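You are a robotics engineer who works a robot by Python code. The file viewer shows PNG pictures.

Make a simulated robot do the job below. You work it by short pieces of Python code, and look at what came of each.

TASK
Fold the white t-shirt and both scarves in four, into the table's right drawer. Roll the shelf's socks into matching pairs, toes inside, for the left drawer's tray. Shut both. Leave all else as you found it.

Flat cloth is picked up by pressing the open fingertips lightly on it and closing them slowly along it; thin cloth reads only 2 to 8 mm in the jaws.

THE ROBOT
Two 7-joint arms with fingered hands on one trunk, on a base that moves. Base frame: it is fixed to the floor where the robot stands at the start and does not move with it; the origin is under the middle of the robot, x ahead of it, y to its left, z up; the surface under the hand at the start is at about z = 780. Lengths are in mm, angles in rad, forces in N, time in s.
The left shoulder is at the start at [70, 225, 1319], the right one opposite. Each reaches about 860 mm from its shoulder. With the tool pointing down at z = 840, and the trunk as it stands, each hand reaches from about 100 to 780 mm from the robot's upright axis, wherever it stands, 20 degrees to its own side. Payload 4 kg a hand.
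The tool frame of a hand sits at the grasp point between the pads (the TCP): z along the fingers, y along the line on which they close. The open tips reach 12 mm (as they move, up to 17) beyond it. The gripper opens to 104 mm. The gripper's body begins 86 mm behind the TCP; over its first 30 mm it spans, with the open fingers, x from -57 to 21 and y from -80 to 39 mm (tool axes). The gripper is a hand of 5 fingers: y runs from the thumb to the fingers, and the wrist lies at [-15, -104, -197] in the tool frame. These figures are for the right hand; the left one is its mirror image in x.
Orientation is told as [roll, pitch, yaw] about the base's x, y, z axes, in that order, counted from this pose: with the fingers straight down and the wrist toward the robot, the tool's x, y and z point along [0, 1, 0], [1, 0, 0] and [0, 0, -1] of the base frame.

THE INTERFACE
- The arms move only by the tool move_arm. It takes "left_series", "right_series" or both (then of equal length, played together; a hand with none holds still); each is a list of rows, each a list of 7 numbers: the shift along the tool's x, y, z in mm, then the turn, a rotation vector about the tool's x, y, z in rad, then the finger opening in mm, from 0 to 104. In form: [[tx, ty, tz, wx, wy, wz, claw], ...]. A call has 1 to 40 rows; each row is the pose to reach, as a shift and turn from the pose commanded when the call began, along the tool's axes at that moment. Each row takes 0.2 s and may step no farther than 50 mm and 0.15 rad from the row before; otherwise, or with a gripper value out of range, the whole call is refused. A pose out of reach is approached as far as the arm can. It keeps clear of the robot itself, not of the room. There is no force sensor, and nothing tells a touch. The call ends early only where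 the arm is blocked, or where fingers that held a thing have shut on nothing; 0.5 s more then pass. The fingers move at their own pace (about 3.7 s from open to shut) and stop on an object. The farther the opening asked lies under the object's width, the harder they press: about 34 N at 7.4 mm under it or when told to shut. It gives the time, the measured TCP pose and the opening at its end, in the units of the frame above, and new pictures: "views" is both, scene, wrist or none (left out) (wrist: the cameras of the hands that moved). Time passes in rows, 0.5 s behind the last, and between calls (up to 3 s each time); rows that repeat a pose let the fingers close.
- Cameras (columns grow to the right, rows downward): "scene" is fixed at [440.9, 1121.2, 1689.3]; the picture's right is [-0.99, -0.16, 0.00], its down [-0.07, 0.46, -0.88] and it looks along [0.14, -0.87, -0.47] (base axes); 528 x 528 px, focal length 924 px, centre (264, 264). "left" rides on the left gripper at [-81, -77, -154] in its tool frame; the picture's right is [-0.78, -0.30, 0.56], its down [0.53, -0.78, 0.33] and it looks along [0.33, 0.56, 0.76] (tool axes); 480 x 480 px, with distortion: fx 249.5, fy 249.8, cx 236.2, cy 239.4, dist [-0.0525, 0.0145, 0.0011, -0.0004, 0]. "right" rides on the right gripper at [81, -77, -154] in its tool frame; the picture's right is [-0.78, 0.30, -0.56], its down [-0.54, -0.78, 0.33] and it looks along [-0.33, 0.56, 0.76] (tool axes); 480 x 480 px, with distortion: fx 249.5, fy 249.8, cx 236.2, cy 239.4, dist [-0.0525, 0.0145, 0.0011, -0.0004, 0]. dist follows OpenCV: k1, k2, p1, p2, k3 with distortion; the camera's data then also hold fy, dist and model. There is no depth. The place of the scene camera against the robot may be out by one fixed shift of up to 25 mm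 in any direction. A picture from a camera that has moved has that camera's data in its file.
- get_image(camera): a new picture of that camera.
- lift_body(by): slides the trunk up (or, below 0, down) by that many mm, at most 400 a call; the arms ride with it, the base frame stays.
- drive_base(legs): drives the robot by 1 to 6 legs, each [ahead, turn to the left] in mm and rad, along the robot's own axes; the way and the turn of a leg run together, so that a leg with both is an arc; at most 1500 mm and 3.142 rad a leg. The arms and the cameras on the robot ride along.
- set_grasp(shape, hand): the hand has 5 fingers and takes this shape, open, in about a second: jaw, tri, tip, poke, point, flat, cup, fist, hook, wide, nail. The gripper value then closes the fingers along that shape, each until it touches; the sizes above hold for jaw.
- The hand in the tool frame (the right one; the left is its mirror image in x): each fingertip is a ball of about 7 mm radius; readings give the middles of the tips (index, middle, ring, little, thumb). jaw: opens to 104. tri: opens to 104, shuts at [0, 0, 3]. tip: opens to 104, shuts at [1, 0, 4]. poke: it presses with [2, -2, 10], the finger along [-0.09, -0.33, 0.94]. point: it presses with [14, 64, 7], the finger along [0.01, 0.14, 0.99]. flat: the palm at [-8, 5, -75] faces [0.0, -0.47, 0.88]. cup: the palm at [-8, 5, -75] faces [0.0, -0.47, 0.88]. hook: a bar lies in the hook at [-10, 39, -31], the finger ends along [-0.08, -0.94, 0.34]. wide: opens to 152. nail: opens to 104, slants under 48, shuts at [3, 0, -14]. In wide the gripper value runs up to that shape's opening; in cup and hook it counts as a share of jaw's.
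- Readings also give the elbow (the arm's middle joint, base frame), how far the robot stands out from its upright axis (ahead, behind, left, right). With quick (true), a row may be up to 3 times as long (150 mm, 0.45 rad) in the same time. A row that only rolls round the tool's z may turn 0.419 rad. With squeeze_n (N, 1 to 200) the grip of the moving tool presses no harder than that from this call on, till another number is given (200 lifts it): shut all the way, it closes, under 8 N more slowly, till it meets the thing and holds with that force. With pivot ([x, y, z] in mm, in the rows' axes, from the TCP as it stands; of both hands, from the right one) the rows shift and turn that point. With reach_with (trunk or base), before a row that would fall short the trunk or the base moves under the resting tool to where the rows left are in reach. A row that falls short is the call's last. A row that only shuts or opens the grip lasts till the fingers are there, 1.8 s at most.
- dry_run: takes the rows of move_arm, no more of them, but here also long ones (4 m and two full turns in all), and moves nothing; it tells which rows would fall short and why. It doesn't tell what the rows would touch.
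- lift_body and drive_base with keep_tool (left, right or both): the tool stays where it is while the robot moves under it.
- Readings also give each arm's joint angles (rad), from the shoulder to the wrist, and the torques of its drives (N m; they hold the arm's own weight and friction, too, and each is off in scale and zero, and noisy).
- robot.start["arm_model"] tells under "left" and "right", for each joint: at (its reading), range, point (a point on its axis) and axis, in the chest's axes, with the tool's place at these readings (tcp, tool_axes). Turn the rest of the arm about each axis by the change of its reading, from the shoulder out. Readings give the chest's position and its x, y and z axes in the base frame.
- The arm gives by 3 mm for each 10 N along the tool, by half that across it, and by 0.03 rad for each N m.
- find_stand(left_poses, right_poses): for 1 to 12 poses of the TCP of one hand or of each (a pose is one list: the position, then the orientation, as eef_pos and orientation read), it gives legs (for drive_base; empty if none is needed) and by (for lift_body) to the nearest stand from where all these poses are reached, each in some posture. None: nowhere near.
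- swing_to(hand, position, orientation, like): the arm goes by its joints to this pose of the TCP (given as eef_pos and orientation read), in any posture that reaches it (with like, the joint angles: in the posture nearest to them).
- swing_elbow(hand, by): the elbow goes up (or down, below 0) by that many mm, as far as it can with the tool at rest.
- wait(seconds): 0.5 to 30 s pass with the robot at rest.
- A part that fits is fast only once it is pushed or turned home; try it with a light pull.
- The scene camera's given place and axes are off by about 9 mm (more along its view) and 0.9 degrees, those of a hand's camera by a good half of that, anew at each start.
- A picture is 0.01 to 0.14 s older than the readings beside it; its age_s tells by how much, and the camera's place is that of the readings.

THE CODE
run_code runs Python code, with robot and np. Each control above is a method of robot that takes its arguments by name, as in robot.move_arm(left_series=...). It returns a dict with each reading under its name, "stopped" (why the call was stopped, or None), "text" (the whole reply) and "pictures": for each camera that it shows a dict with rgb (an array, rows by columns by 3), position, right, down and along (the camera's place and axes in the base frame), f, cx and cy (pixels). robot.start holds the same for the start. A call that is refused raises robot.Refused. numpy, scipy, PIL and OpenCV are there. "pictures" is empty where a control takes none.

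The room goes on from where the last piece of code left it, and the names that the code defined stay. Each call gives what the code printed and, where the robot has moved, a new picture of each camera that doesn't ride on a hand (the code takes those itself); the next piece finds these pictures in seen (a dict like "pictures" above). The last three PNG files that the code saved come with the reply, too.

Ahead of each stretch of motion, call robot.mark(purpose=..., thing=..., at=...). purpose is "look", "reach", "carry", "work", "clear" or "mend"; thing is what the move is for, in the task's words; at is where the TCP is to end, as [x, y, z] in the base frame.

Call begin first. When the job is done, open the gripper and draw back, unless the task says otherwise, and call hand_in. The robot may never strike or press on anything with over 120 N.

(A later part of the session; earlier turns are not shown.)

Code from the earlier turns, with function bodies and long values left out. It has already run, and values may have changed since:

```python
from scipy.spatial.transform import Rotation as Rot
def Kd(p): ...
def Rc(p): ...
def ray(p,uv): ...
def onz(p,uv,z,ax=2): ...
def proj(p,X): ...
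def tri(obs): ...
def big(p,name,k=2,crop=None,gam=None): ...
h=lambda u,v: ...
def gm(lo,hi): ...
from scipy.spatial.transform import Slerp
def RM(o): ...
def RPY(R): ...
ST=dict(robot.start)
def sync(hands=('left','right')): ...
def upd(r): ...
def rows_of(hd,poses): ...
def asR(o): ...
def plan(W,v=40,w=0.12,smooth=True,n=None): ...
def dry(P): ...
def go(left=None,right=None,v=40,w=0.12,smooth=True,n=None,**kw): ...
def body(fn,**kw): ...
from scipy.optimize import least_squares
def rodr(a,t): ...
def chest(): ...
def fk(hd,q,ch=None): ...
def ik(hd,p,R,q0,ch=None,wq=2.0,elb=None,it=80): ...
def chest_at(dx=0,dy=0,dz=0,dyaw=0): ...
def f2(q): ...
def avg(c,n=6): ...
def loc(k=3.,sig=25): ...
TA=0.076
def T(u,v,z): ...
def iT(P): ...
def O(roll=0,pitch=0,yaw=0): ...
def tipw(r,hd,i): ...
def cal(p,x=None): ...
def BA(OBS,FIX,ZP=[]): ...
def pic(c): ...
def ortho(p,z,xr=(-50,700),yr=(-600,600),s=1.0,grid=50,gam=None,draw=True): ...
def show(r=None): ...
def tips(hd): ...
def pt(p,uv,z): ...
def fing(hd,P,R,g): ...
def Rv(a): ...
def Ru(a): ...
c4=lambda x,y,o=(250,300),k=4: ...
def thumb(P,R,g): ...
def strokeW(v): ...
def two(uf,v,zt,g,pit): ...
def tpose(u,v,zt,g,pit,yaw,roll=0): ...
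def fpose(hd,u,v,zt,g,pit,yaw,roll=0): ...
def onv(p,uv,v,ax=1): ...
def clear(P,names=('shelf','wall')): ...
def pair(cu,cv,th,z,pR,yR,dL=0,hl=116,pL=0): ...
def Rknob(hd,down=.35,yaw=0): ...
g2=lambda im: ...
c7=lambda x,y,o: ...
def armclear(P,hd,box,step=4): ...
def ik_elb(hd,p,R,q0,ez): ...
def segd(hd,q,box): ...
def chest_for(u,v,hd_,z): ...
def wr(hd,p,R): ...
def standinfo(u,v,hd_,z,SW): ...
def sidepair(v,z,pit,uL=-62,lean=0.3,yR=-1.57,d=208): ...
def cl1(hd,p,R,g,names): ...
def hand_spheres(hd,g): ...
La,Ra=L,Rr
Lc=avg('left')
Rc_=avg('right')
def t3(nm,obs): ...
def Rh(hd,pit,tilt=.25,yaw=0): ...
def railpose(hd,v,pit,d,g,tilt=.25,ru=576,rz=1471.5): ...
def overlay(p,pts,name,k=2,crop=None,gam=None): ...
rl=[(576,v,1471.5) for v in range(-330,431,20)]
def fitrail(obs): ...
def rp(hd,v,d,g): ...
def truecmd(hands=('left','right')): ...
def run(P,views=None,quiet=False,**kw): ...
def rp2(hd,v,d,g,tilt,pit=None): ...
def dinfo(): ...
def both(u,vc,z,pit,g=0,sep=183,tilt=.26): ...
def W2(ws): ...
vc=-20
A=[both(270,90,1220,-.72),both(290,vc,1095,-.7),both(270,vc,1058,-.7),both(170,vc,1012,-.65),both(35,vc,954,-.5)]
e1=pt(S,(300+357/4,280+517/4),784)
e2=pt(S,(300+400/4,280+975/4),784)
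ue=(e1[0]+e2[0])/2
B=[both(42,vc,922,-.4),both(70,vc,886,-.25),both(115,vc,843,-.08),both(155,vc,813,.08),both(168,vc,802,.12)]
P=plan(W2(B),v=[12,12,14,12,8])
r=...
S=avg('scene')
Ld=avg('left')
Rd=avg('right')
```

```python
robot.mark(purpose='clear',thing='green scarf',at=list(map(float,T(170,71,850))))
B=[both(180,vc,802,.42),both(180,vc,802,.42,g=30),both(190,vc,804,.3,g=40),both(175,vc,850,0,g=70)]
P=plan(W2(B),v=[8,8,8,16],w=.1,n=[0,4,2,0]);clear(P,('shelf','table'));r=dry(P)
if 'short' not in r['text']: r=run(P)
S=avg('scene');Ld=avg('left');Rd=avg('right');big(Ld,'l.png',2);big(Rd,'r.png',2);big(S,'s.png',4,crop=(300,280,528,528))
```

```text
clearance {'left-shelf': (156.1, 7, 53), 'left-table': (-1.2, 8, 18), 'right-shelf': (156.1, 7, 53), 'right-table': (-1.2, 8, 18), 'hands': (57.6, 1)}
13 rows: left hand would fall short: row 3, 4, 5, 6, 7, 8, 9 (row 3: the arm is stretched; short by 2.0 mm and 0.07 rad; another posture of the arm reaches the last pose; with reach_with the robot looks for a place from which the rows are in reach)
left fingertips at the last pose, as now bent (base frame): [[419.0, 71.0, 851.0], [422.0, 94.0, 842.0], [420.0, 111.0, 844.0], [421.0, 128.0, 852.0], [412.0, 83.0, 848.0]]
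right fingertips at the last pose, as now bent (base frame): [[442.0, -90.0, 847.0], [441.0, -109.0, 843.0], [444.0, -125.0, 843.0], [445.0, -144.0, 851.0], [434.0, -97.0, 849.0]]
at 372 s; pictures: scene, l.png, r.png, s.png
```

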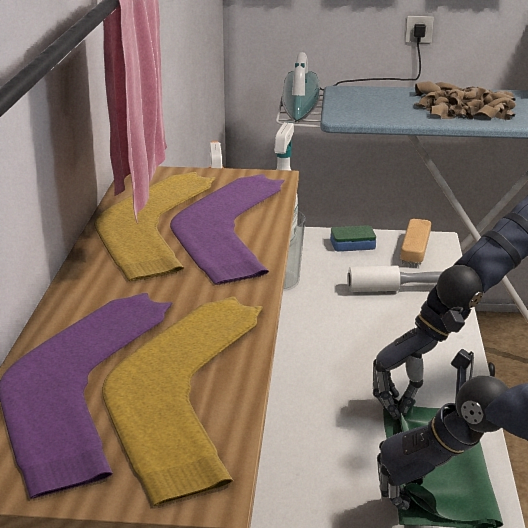

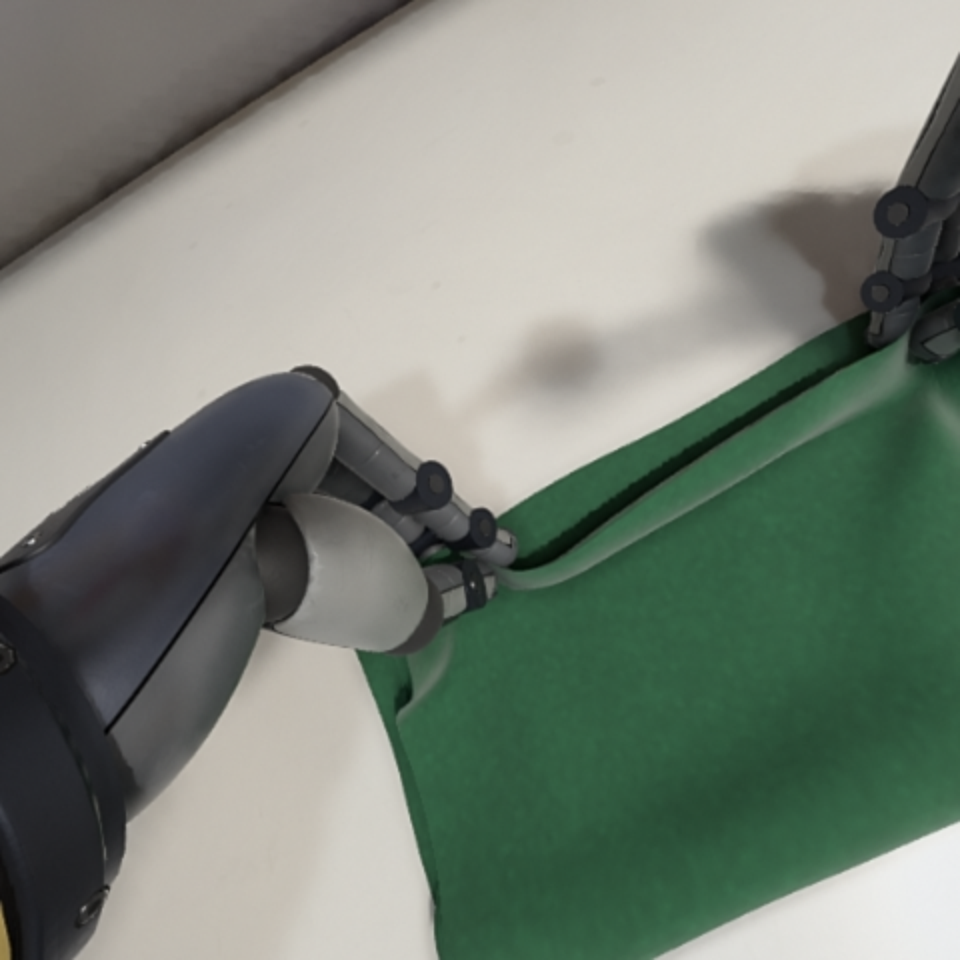

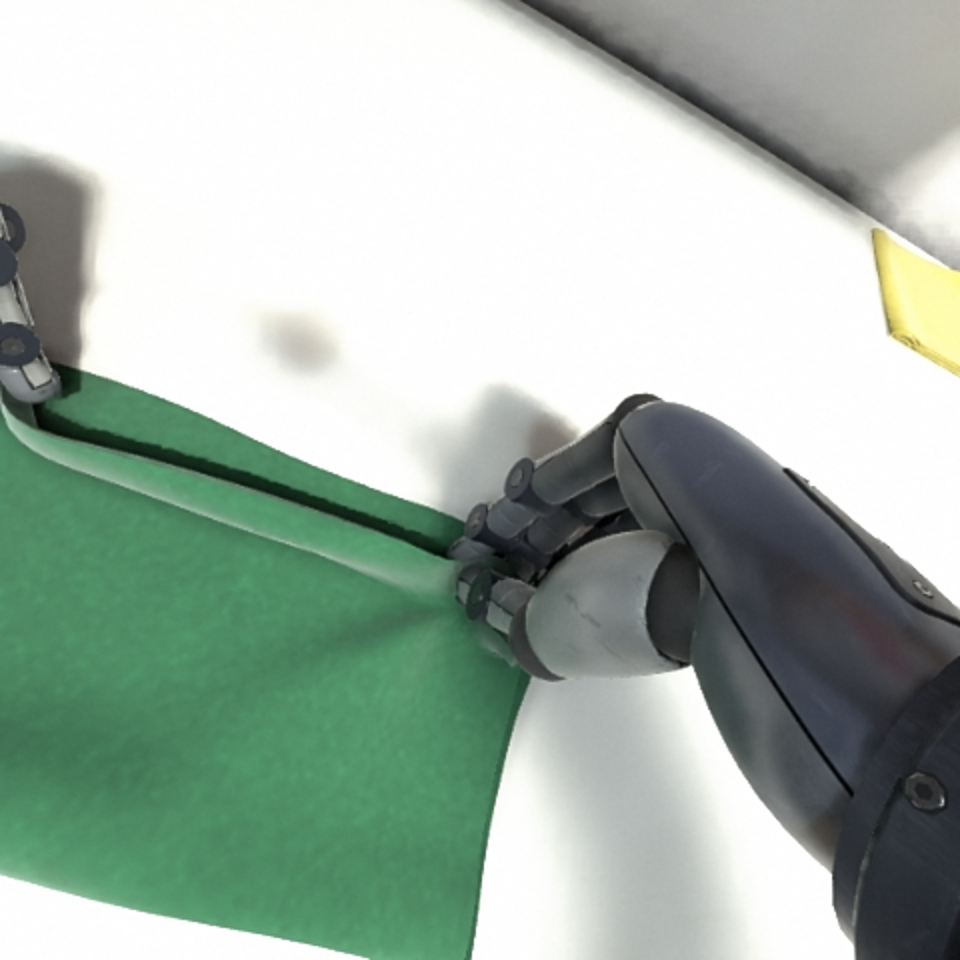

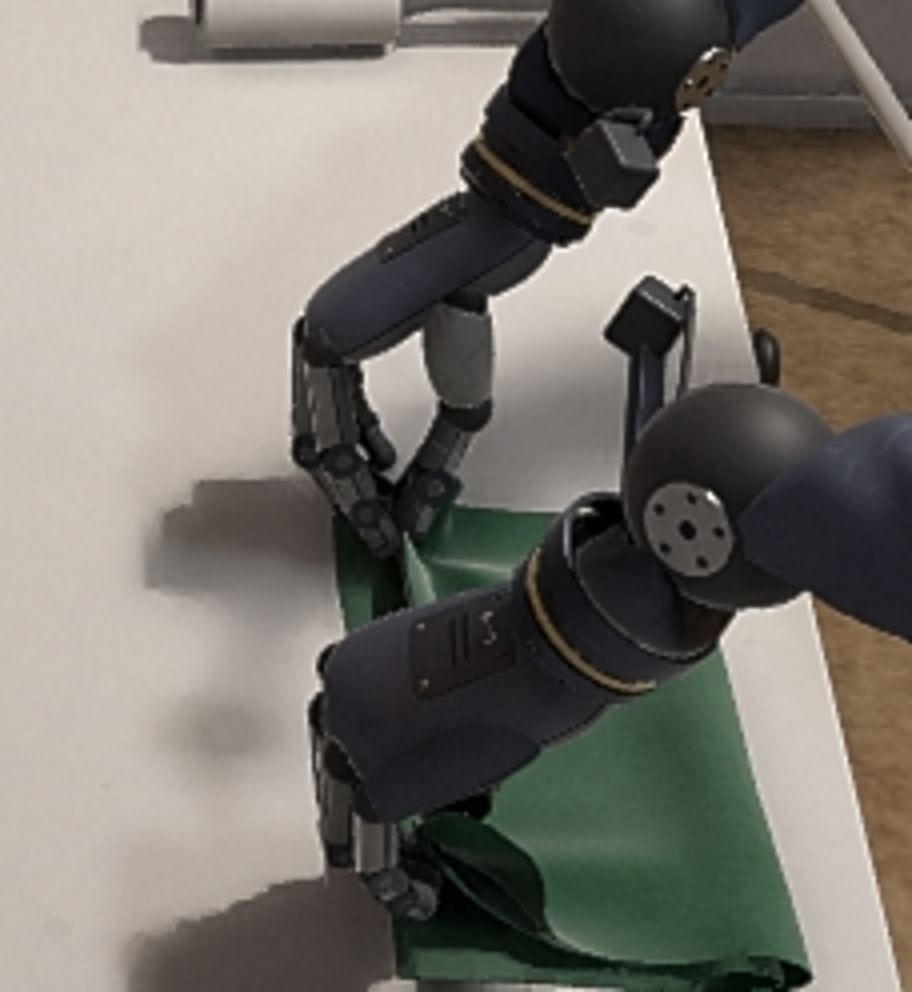

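```python
B=[both(178,vc,802,.16),both(178,vc,802,.14,g=26),both(206,vc,802,0,g=30),both(205,vc,820,-.1,g=45),both(160,vc,855,-.1,g=70)]
P=plan(W2(B),v=[6,8,7,10,16],w=.1,n=[0,4,2,0,0]);clear(P,('shelf','table'));r=dry(P)
if 'short' not in r['text']: r=run(P)
S=avg('scene');Ld=avg('left');Rd=avg('right');big(Ld,'l.png',2);big(Rd,'r.png',2);big(S,'s.png',4,crop=(300,280,528,528))
```

```text
clearance {'left-shelf': (193.4, 14, 8), 'left-table': (4.3, 6, 18), 'right-shelf': (193.4, 14, 8), 'right-table': (4.3, 6, 18), 'hands': (57.6, 1)}
16 rows: every row is in reach
left fingertips at the last pose, as now bent (base frame): [[404.0, 70.0, 856.0], [407.0, 93.0, 848.0], [406.0, 110.0, 849.0], [406.0, 127.0, 857.0], [398.0, 82.0, 853.0]]
right fingertips at the last pose, as now bent (base frame): [[427.0, -91.0, 853.0], [427.0, -110.0, 849.0], [429.0, -126.0, 849.0], [430.0, -145.0, 856.0], [419.0, -99.0, 853.0]]
left uvz [158.1  69.2 855.5] cmd [160.   71.5 855. ] rpy [-0.26, -0.1, -0.0] open 69.9 elbow [-193.9  363.8 1063. ] q [0.83, 0.35, -1.11, 1.26, 0.42, -0.81, 1.06]
right uvz [ 160.2 -113.7  853.5] cmd [ 160.  -111.5  855. ] rpy [0.26, -0.1, -0.0] open 69.7 elbow [-165.9 -347.4 1169. ] q [1.23, 0.59, -1.78, 1.33, 0.59, -0.56, 1.44]
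t 376.1 base uv [-505.4   45.5] hd 0.000 chest z 1271.5 out [730.0, 270.0, 380.0, 490.0]
at 376 s; pictures: scene, l.png, r.png, s.png
```

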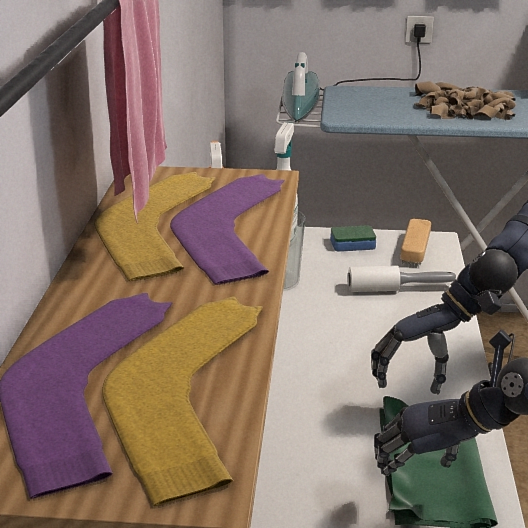

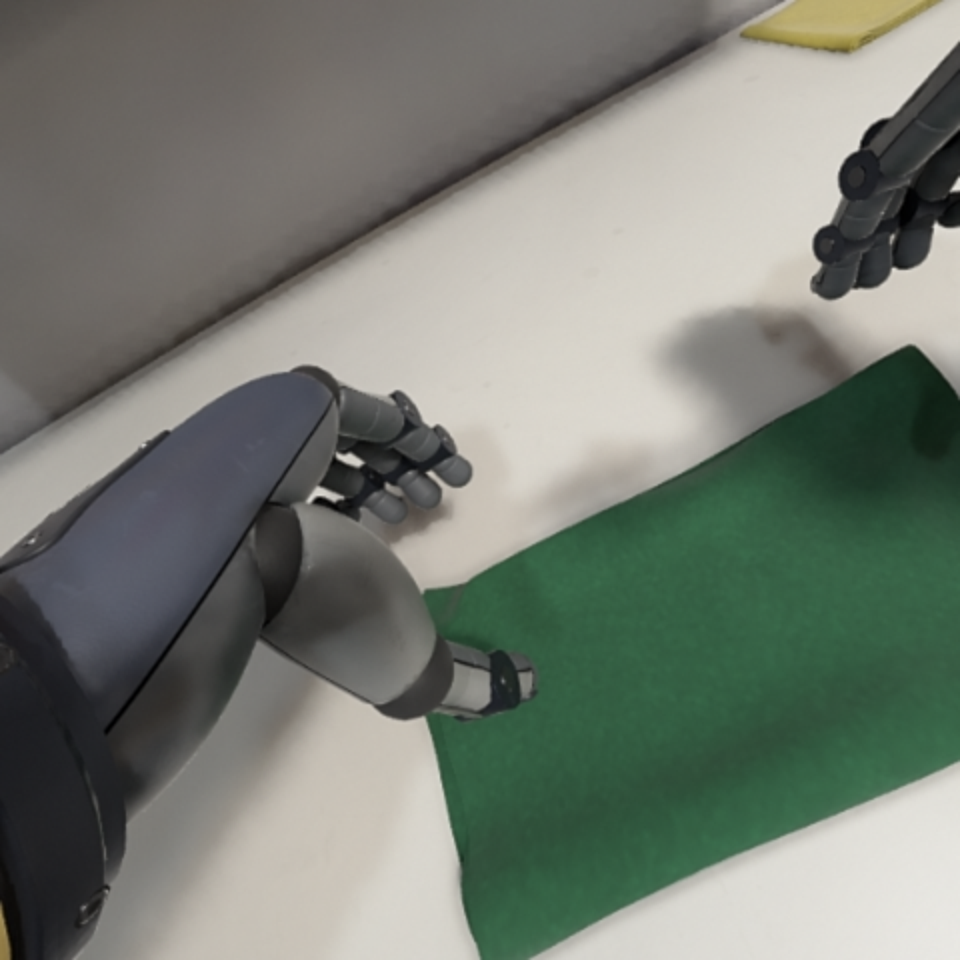

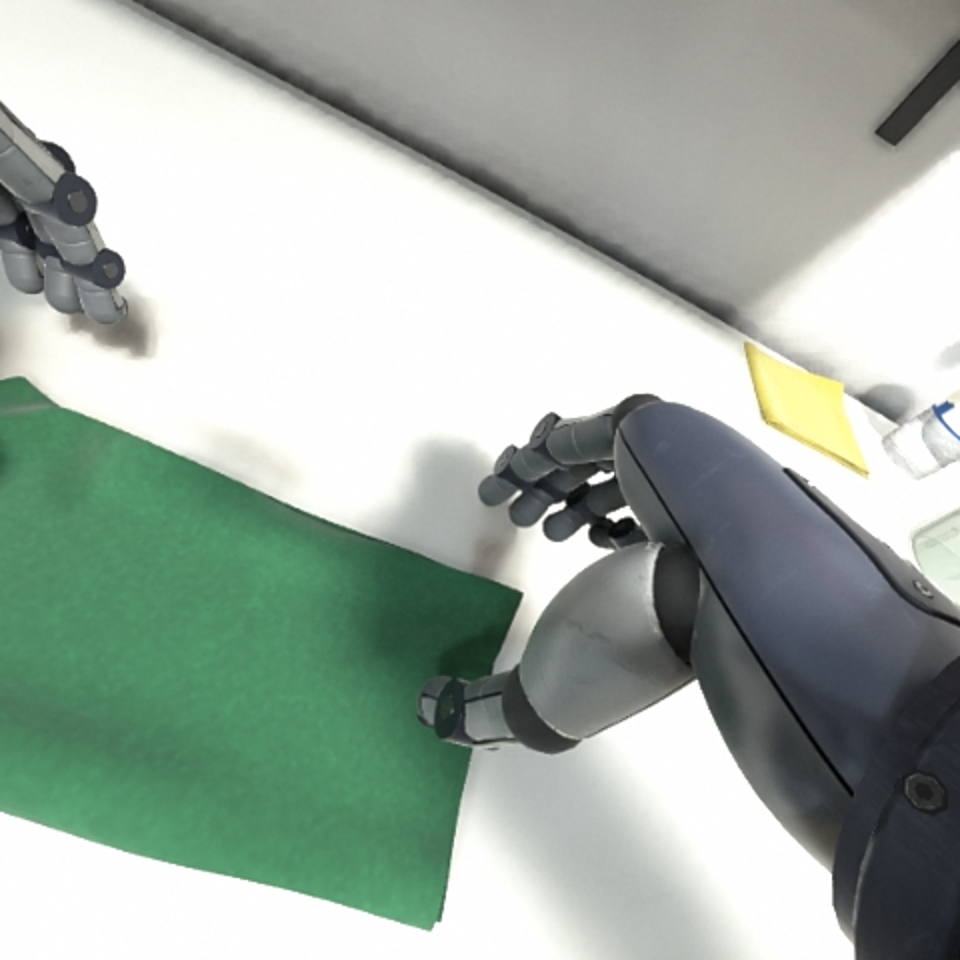

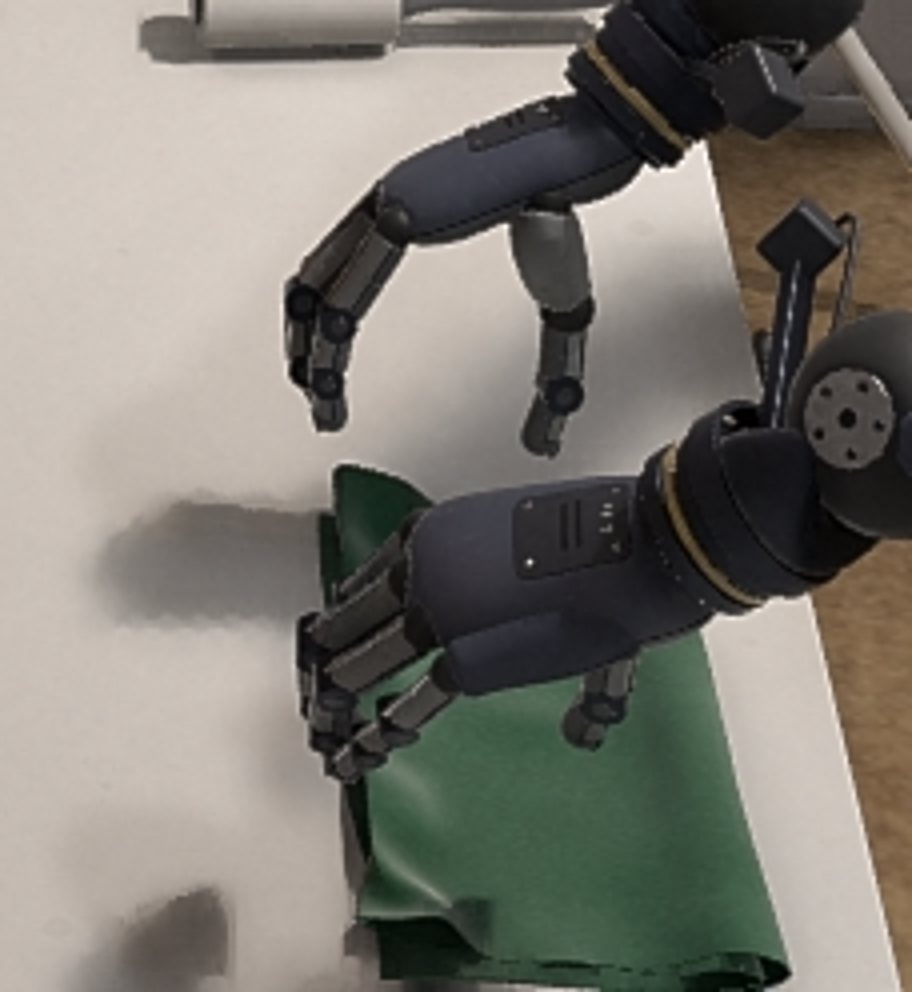

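```python
ortho(Ld,788,xr=(-30,260),yr=(-220,180),s=2).save('ol.png'); ortho(Rd,788,xr=(-30,260),yr=(-220,180),s=2).save('or.png')
print(pt(Rd,h(432,930),790),pt(Rd,h(522,594),800),pt(Ld,h(424,591),790),pt(Ld,h(530,958),790),pt(Ld,h(958,762),790),pt(Rd,h(0,812),790))
```

```text
[  56.6 -152.4  790. ] [ 193.8 -153.   800. ] [194.1 110.  790. ] [ 43.  103.9 790. ] [ 51.9 -51.6 790. ] [ 48.3  -3.4 790. ]
at 376 s; pictures: ol.png, or.png
```

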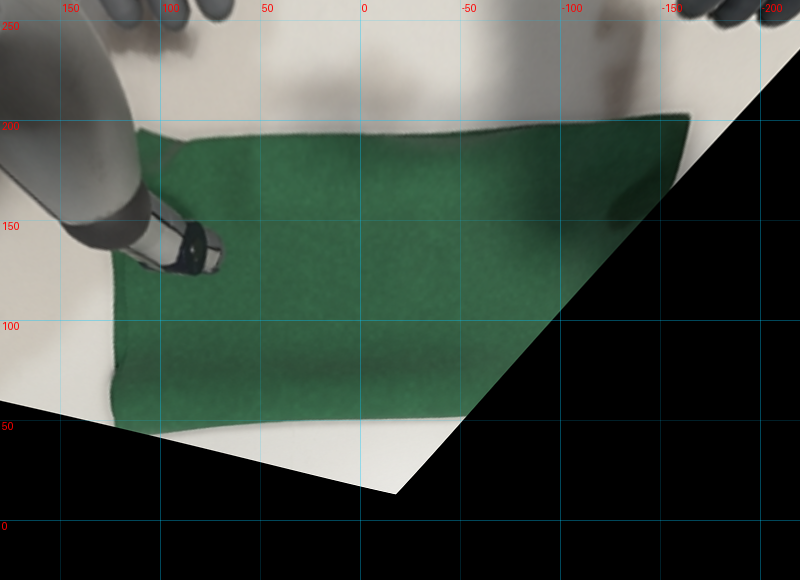

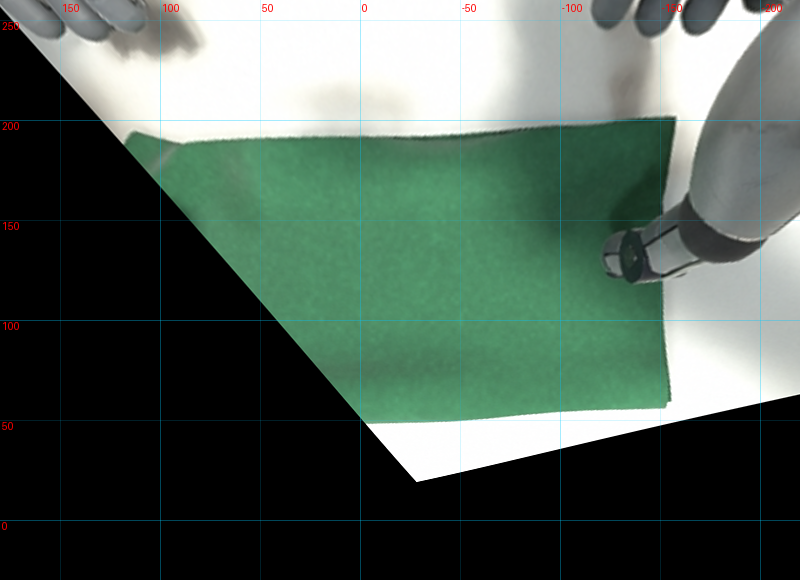

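```python
def two(ul,ur,vc,z,pit,g,sep=200,tilt=.15): return {'left':(T(ul,vc+sep/2,z),Rh('left',pit,tilt),g),'right':(T(ur,vc-sep/2,z),Rh('right',pit,tilt),g)}
vc=-15
robot.mark(purpose='work',thing='green scarf',at=list(map(float,T(58,85,794))))
B=[two(139,144,vc,815,0,56),two(138,143,vc,794,0,56),two(138,143,vc,794,0,56),two(58,54,vc,794,0,56),two(58,54,vc,794,0,56),two(56,54,vc,815,-.05,56),two(70,70,vc,880,-.3,60)]
P=plan(W2(B),v=[14,8,8,10,8,10,20],w=.1,n=[0,0,1,0,1,0,0]);clear(P,('shelf','table'));r=dry(P)
if 'short' not in r['text']: r=run(P)
S=avg('scene');Ld=avg('left');Rd=avg('right');big(Ld,'l.png',2);big(Rd,'r.png',2);big(S,'s.png',4,crop=(300,280,528,528))
```

```text
clearance {'left-shelf': (218.5, 1, 8), 'left-table': (0.4, 7, 9), 'right-shelf': (216.8, 1, 8), 'right-table': (0.4, 7, 9), 'hands': (37.8, 12)}
23 rows: every row is in reach
left fingertips at the last pose, as now bent (base frame): [[354.0, 86.0, 890.0], [354.0, 102.0, 887.0], [353.0, 120.0, 889.0], [350.0, 135.0, 900.0], [273.0, 86.0, 865.0]]
right fingertips at the last pose, as now bent (base frame): [[371.0, -101.0, 888.0], [373.0, -118.0, 886.0], [373.0, -135.0, 887.0], [372.0, -151.0, 898.0], [290.0, -114.0, 863.0]]
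left uvz [ 68.6  83.9 880.1] cmd [ 70.  85. 880.] rpy [-0.15, -0.29, -0.0] open 59.3 elbow [-249.1  417.  1038. ] q [0.65, 0.52, -1.16, 1.77, -0.04, -1.05, 1.33]
right uvz [  71.2 -115.9  878.6] cmd [  70. -115.  880.] rpy [0.15, -0.3, -0.0] open 59.1 elbow [-211.8 -397.1 1150. ] q [1.09, 0.77, -1.72, 1.83, 0.04, -0.95, 1.73]
t 381.9 base uv [-505.4   45.5] hd 0.000 chest z 1270.9 out [630.0, 270.0, 420.0, 530.0]
at 382 s; pictures: scene, l.png, r.png, s.png
```

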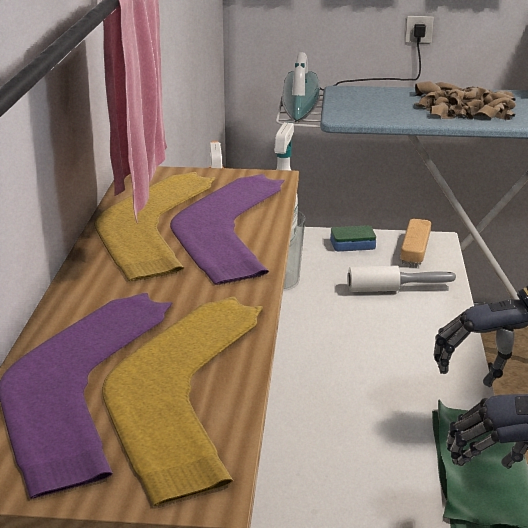

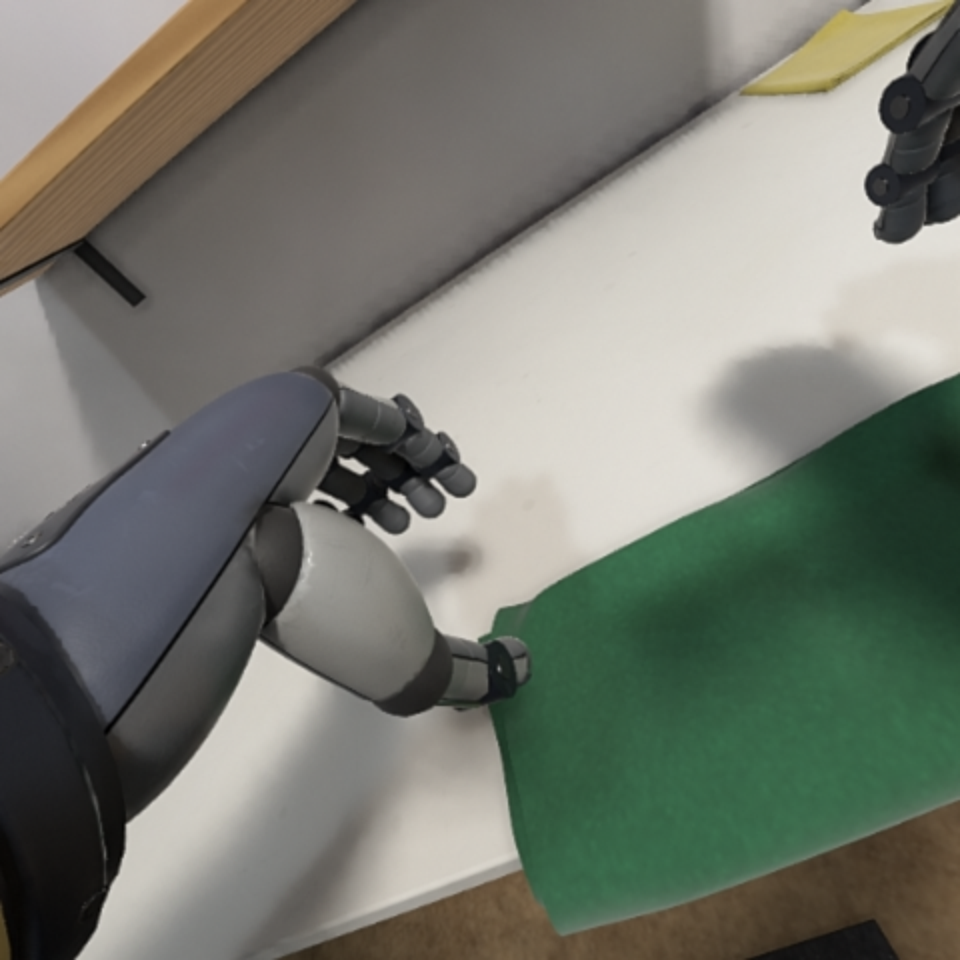

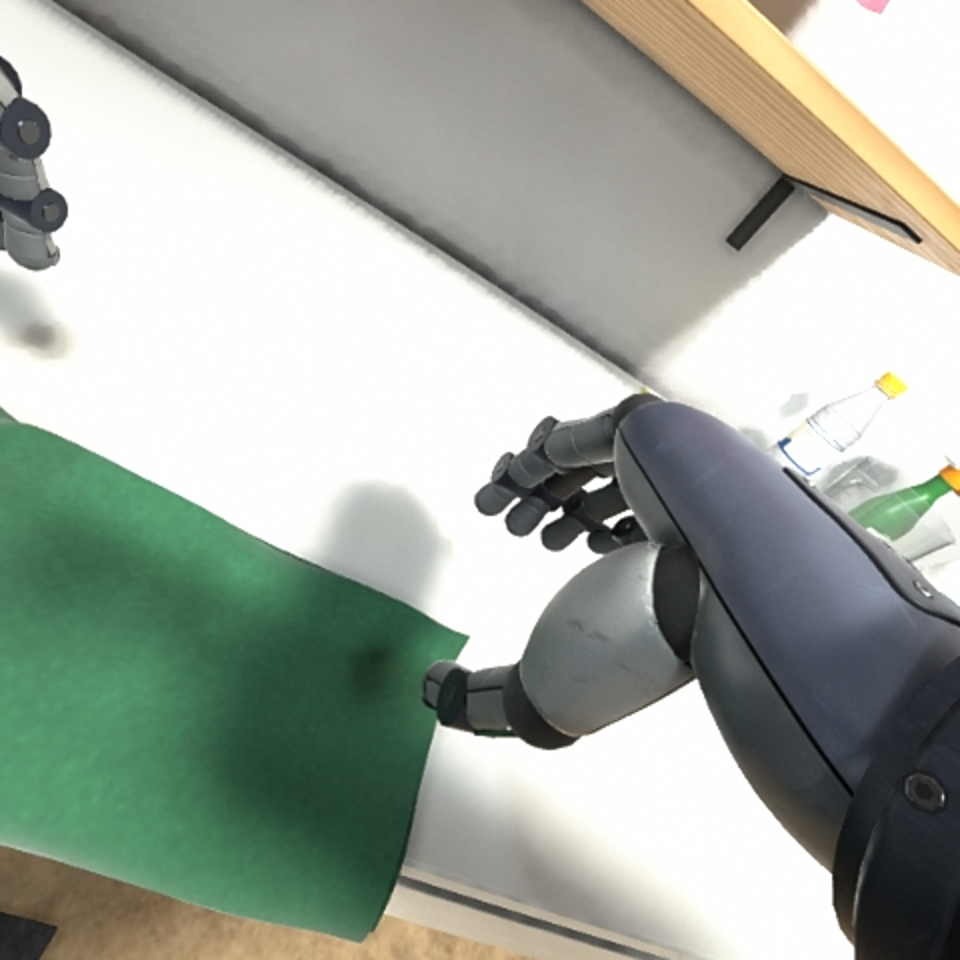

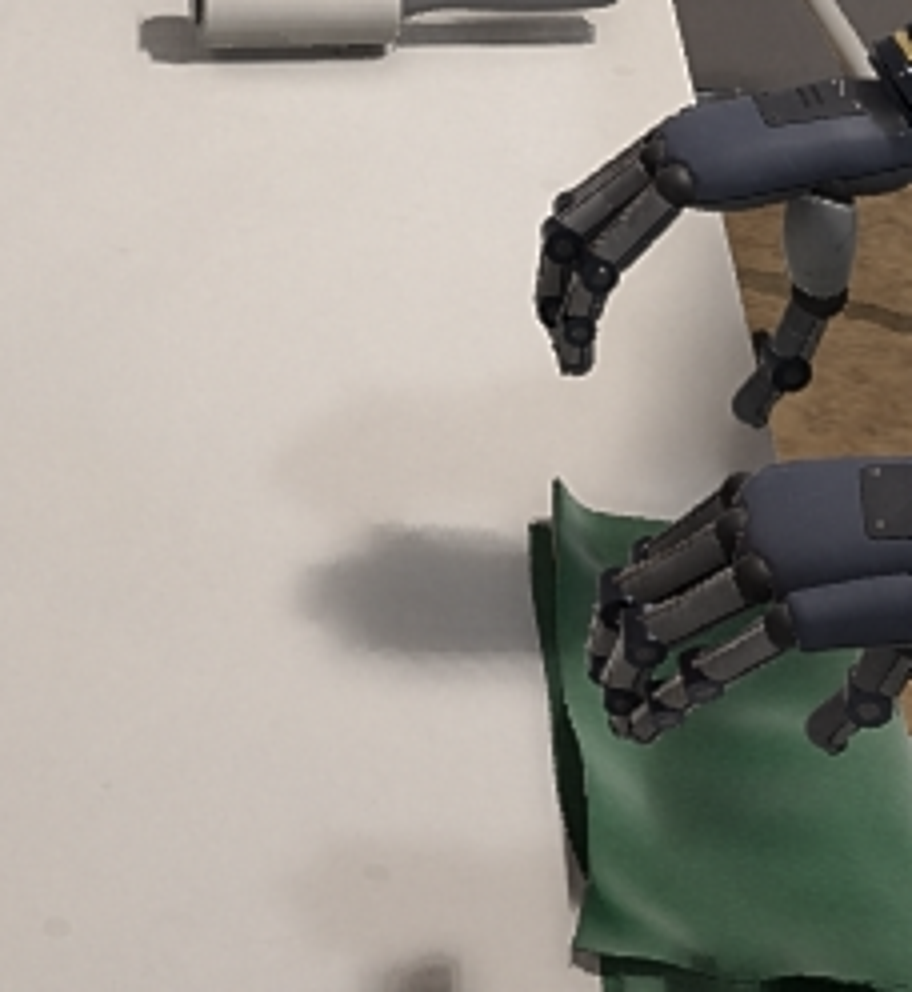

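```python
def basepose():
    b=ST['robot x, y, heading']; p=iT([b[0],b[1],0]); return np.array([p[0],p[1],b[2]-TA])
def simlegs(legs,p=None):
    p=basepose() if p is None else np.array(p,float)
    for d,a in legs:
        for i in range(50):
            p[2]+=a/100; p[0]+=d/50*np.cos(p[2]); p[1]+=d/50*np.sin(p[2]); p[2]+=a/100
    return p
def legs_to(u,v,hd,a=40,back=False):
    p0=basepose(); s=-1 if back else 1
    ang=np.arctan2(s*(v-p0[1]),s*(u-p0[0])); d=np.hypot(u-p0[0],v-p0[1])
    mk=lambda x:[[s*a,x[0]],[x[1],0],[s*a,hd-p0[2]-x[0]]]
    x=least_squares(lambda x:simlegs(mk(x))[:2]-[u,v],[ang-p0[2],s*(d-2*a)]).x
    L=[[round(float(q),3) for q in l] for l in mk(x)]; print(L,simlegs(L).round(2)); return L
robot.mark(purpose='reach',thing='pink scarf',at=list(map(float,T(575,-43,1470))))
r=body('lift_body',by=170)
P=plan({'left':[(T(150,175,1250),Rh('left',-.7,.25),62),(T(190,200,1480),Rh('left',-.95,.25),62)],'right':[(T(150,-20,1250),Rh('right',-.6,.25),62),(T(195,10,1490),Rh('right',-.75,.27),62)]},v=45)
clear(P,('shelf',));r=dry(P)
LG=legs_to(-268,-180,0)
if 'short' not in r['text']:
    r=run(P,quiet=True); r=body('drive_base',legs=LG)
Ld=avg('left');Rd=avg('right');overlay(Ld,rl,'l.png');overlay(Rd,rl,'r.png')
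```

```text
left uvz [  68.3   83.8 1049.3] cmd [  68.3   83.8 1049.3] rpy [-0.15, -0.29, -0.01] open 59.3 elbow [-248.7  421.1 1211. ] q [0.66, 0.54, -1.17, 1.77, -0.03, -1.04, 1.34]
right uvz [  70.5 -116.  1048.2] cmd [  70.5 -116.  1048.2] rpy [0.15, -0.3, 0.0] open 59.1 elbow [-208.5 -394.3 1321. ] q [1.1, 0.76, -1.73, 1.83, 0.04, -0.96, 1.74]
t 384.5 base uv [-505.4   45.5] hd 0.000 chest z 1440.6 out [630.0, 270.0, 420.0, 540.0]
clearance {'left-shelf': (204.4, 3, 9), 'right-shelf': (202.8, 3, 9), 'hands': (44.2, 1)}
11 rows: every row is in reach
left fingertips at the last pose, as now bent (base frame): [[447.0, 210.0, 1510.0], [449.0, 226.0, 1508.0], [448.0, 244.0, 1508.0], [441.0, 260.0, 1514.0], [404.0, 212.0, 1450.0]]
right fingertips at the last pose, as now bent (base frame): [[471.0, 34.0, 1515.0], [476.0, 18.0, 1511.0], [477.0, 0.0, 1511.0], [475.0, -17.0, 1519.0], [418.0, 24.0, 1463.0]]
[[40.0, -0.858], [255.308, 0.0], [40.0, 0.858]] [-267.9 -179.9   -0. ]
left uvz [ 423.3  -20.  1480.6] cmd [ 423.3  -20.  1480.6] rpy [-0.26, -0.96, 0.01] open 61.9 elbow [  39.9  260.7 1363. ] q [1.22, 0.76, -0.9, 1.87, 0.24, -0.87, 1.12]
right uvz [ 430.4 -210.4 1490.2] cmd [ 430.4 -210.4 1490.2] rpy [0.27, -0.75, 0.0] open 61.2 elbow [  98.4 -552.  1485. ] q [1.72, 0.52, -1.42, 1.68, 0.47, -1.03, 1.42]
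t 394.2 base uv [-267.9 -179.9] hd 0.006 chest z 1437.5 out [740.0, 270.0, 520.0, 440.0]
at 394 s; pictures: scene, l.png, r.png
```

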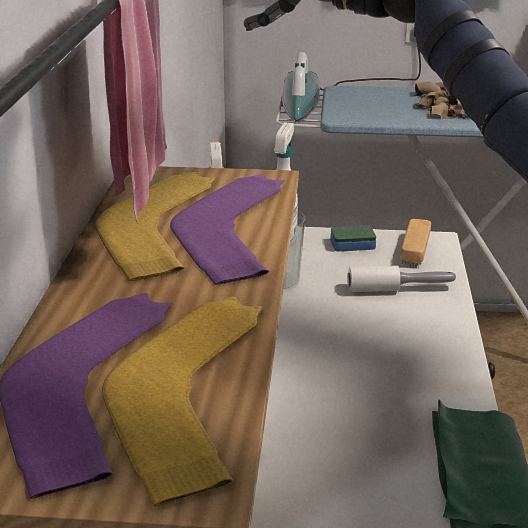

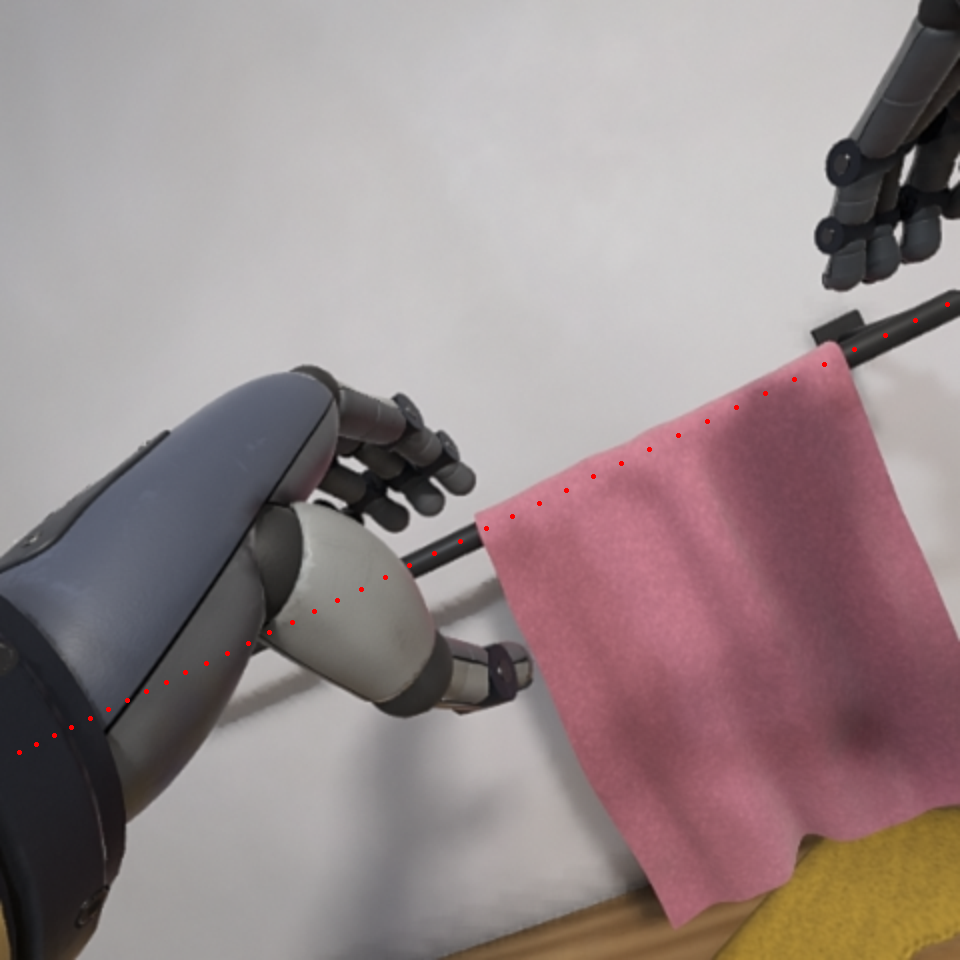

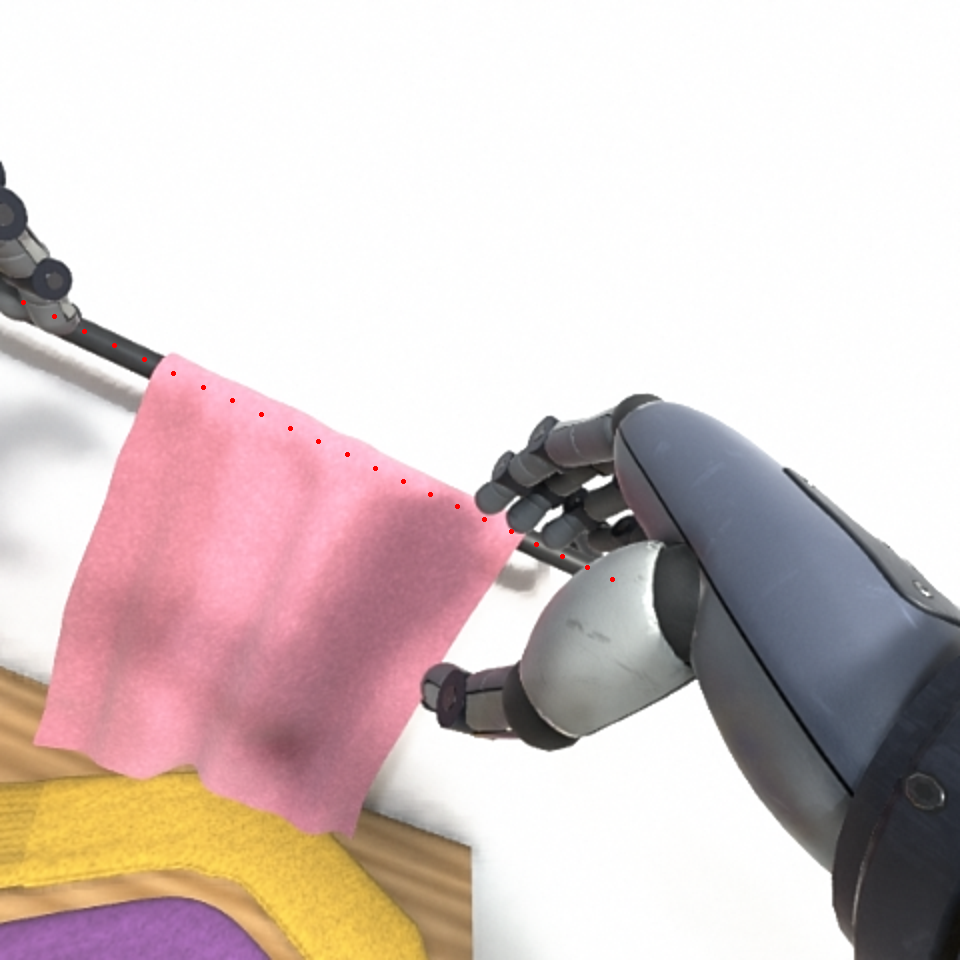

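```python
print(fitrail([(Ld,(440,553)),(Ld,(870,346)),(La,(424,8)),(La,(218,168)),(Lc,(450,16))]),fitrail([(Rd,(120,350)),(Rd,(555,555)),(Rc_,(724,271)),(Rc_,(680,220))]))
RU={'left':574.5,'right':576}; RZ=1470.3
HV=(('left',-39,.27),('right',-222,.27))
P=plan({hd:[rp2(hd,v_,-70,52,t_),rp2(hd,v_,-15,38,t_),rp2(hd,v_,-3,30,t_)] for hd,v_,t_ in HV},v=[24,14,5])
seq=[(-3,22),(-3,0),(-3,0)]+[(d,0) for d in np.arange(-4,-14.1,-1.0)]
for hd,v_,t_ in HV: P[hd]+=[rp2(hd,v_,d,g,t_) for d,g in seq]
seq2=[(d,0) for d in (-15,-16,-17,-18,-19,-20,-22,-25,-30,-38,-50)]
P2={hd:[rp2(hd,v_,d,g,t_) for d,g in seq2] for hd,v_,t_ in HV}
clear(P,('wall','rail'));r=dry({hd:P[hd]+P2[hd] for hd in P})
if 'short' not in r['text']: r=run(P,squeeze_n=8)
dinfo()
Ld=avg('left');Rd=avg('right');big(Ld,'l.png',4,crop=(140,170,380,410));big(Rd,'r.png',4,crop=(120,170,360,410))
```

```text
(array([ 575.3, 1470. ]), array([-0.4,  0.5,  1.7, -1.3, -0.4])) (array([ 574.3, 1470.6]), array([-0.1,  0.1,  0.6, -0.6]))
clearance {'left-wall': (76.3, 11, 18), 'left-rail': (-9.0, 13, 36), 'right-wall': (71.5, 11, 18), 'right-rail': (-9.0, 13, 36), 'hands': (71.0, 11)}
36 rows: every row is in reach
left fingertips at the last pose, as now bent (base frame): [[811.0, -5.0, 1529.0], [814.0, 12.0, 1528.0], [814.0, 29.0, 1527.0], [807.0, 45.0, 1533.0], [767.0, -2.0, 1467.0]]
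right fingertips at the last pose, as now bent (base frame): [[840.0, -174.0, 1531.0], [845.0, -190.0, 1528.0], [847.0, -207.0, 1528.0], [845.0, -224.0, 1535.0], [783.0, -184.0, 1482.0]]
left uvz [ 563.5  -39.8 1478.7] cmd [ 563.1  -39.  1478.4] rpy [-0.26, -0.95, -0.01] open 13.1 elbow [ 101.6  174.8 1391. ] q [1.38, 0.46, -0.98, 1.19, 0.33, -0.51, 0.94]
right uvz [ 567.4 -223.4 1481.6] cmd [ 567. -222. 1481.] rpy [0.27, -0.7, -0.0] open 13.3 elbow [ 125.6 -470.9 1488. ] q [1.72, 0.26, -1.44, 0.95, 0.71, -0.65, 1.08]
t 400.6 base uv [-267.9 -179.9] hd 0.006 chest z 1438.4 out [860.0, 270.0, 440.0, 360.0]
left d -13.8 cmd -14.0  y 0.4 open 13.1 [ 9.5 13.3 15.3 11.9 -7.4] [  3.3   3.2   0.9 -12.5   1. ]
right d -14.2 cmd -14.0  y 0.7 open 13.3 [10.  13.6 15.3 11.3 -6. ] [  2.6   4.2   0.8 -11.4   0.5]
at 402 s; pictures: scene, l.png, r.png
```

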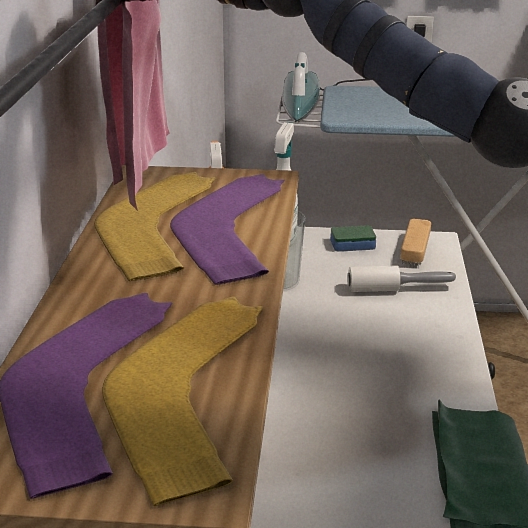

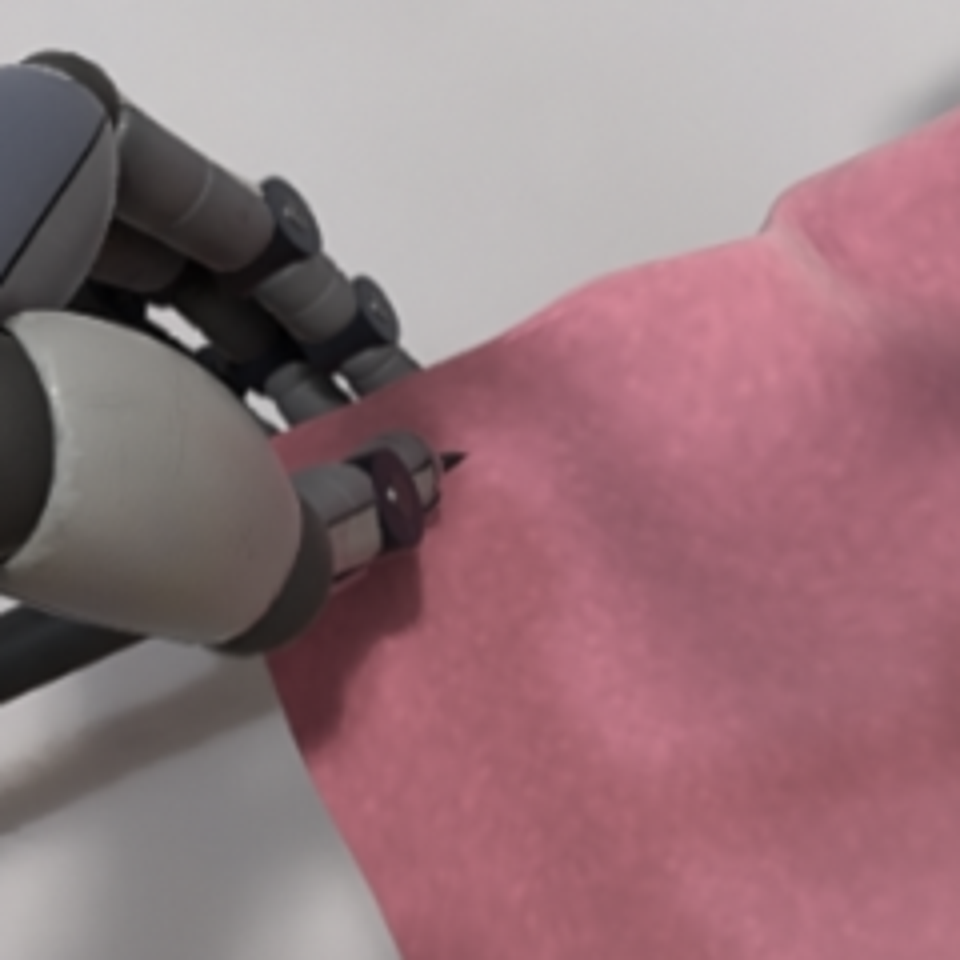

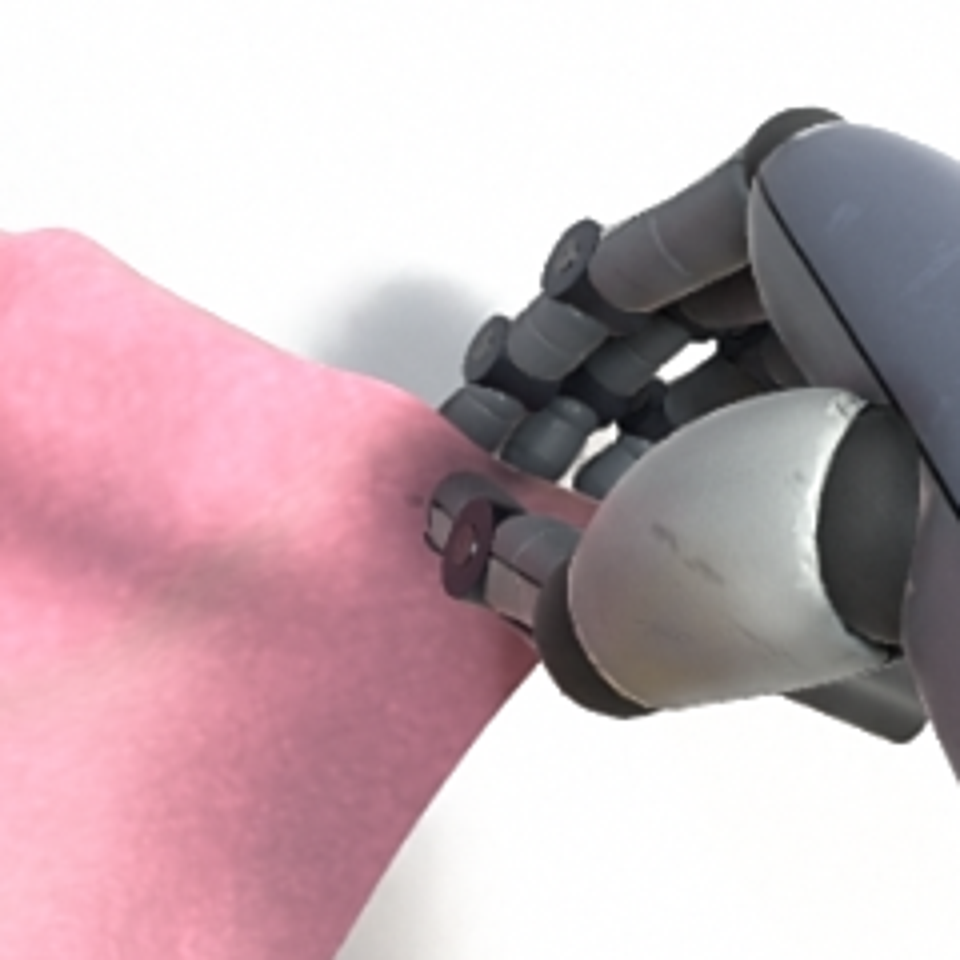

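```python
robot.mark(purpose='carry',thing='pink scarf',at=list(map(float,T(480,-38,1530))))
for hd,v_,s_ in (('left',-39,1),('right',-222,-1)):
    p0,R0_,_=P2[hd][-1]; p1=T(480,v_+s_*2,1530); R1_=Rh(hd,-.75,.27); sl=Slerp([0,1],Rot.from_matrix([R0_,R1_]))
    P2[hd]+=[(p0+(p1-p0)*t,sl(t).as_matrix(),0) for t in (.25,.55,.85,1)]
r=dry(P2)
if 'short' not in r['text']: r=run(P2,squeeze_n=20)
Ld=avg('left');Rd=avg('right');big(Ld,'l.png',2);big(Rd,'r.png',2)
```

```text
15 rows: every row is in reach
left fingertips at the last pose, as now bent (base frame): [[742.0, -8.0, 1537.0], [746.0, 8.0, 1535.0], [747.0, 26.0, 1534.0], [735.0, 43.0, 1536.0], [730.0, -4.0, 1527.0]]
right fingertips at the last pose, as now bent (base frame): [[755.0, -182.0, 1536.0], [763.0, -198.0, 1535.0], [766.0, -215.0, 1534.0], [758.0, -233.0, 1537.0], [743.0, -189.0, 1526.0]]
left uvz [ 481.4  -38.9 1531.7] cmd [ 480.  -37. 1530.] rpy [-0.27, -0.75, 0.0] open 3.4 elbow [  85.4  213.1 1438. ] q [1.53, 0.59, -1.0, 1.47, 0.66, -0.92, 0.88]
right uvz [ 479.8 -226.6 1530.8] cmd [ 480. -224. 1530.] rpy [0.27, -0.75, -0.0] open 3.8 elbow [ 101.7 -535.3 1507. ] q [1.79, 0.46, -1.41, 1.43, 0.61, -0.9, 1.27]
t 406.7 base uv [-267.9 -179.9] hd 0.006 chest z 1438.5 out [770.0, 270.0, 480.0, 430.0]
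at 408 s; pictures: scene, l.png, r.png
```

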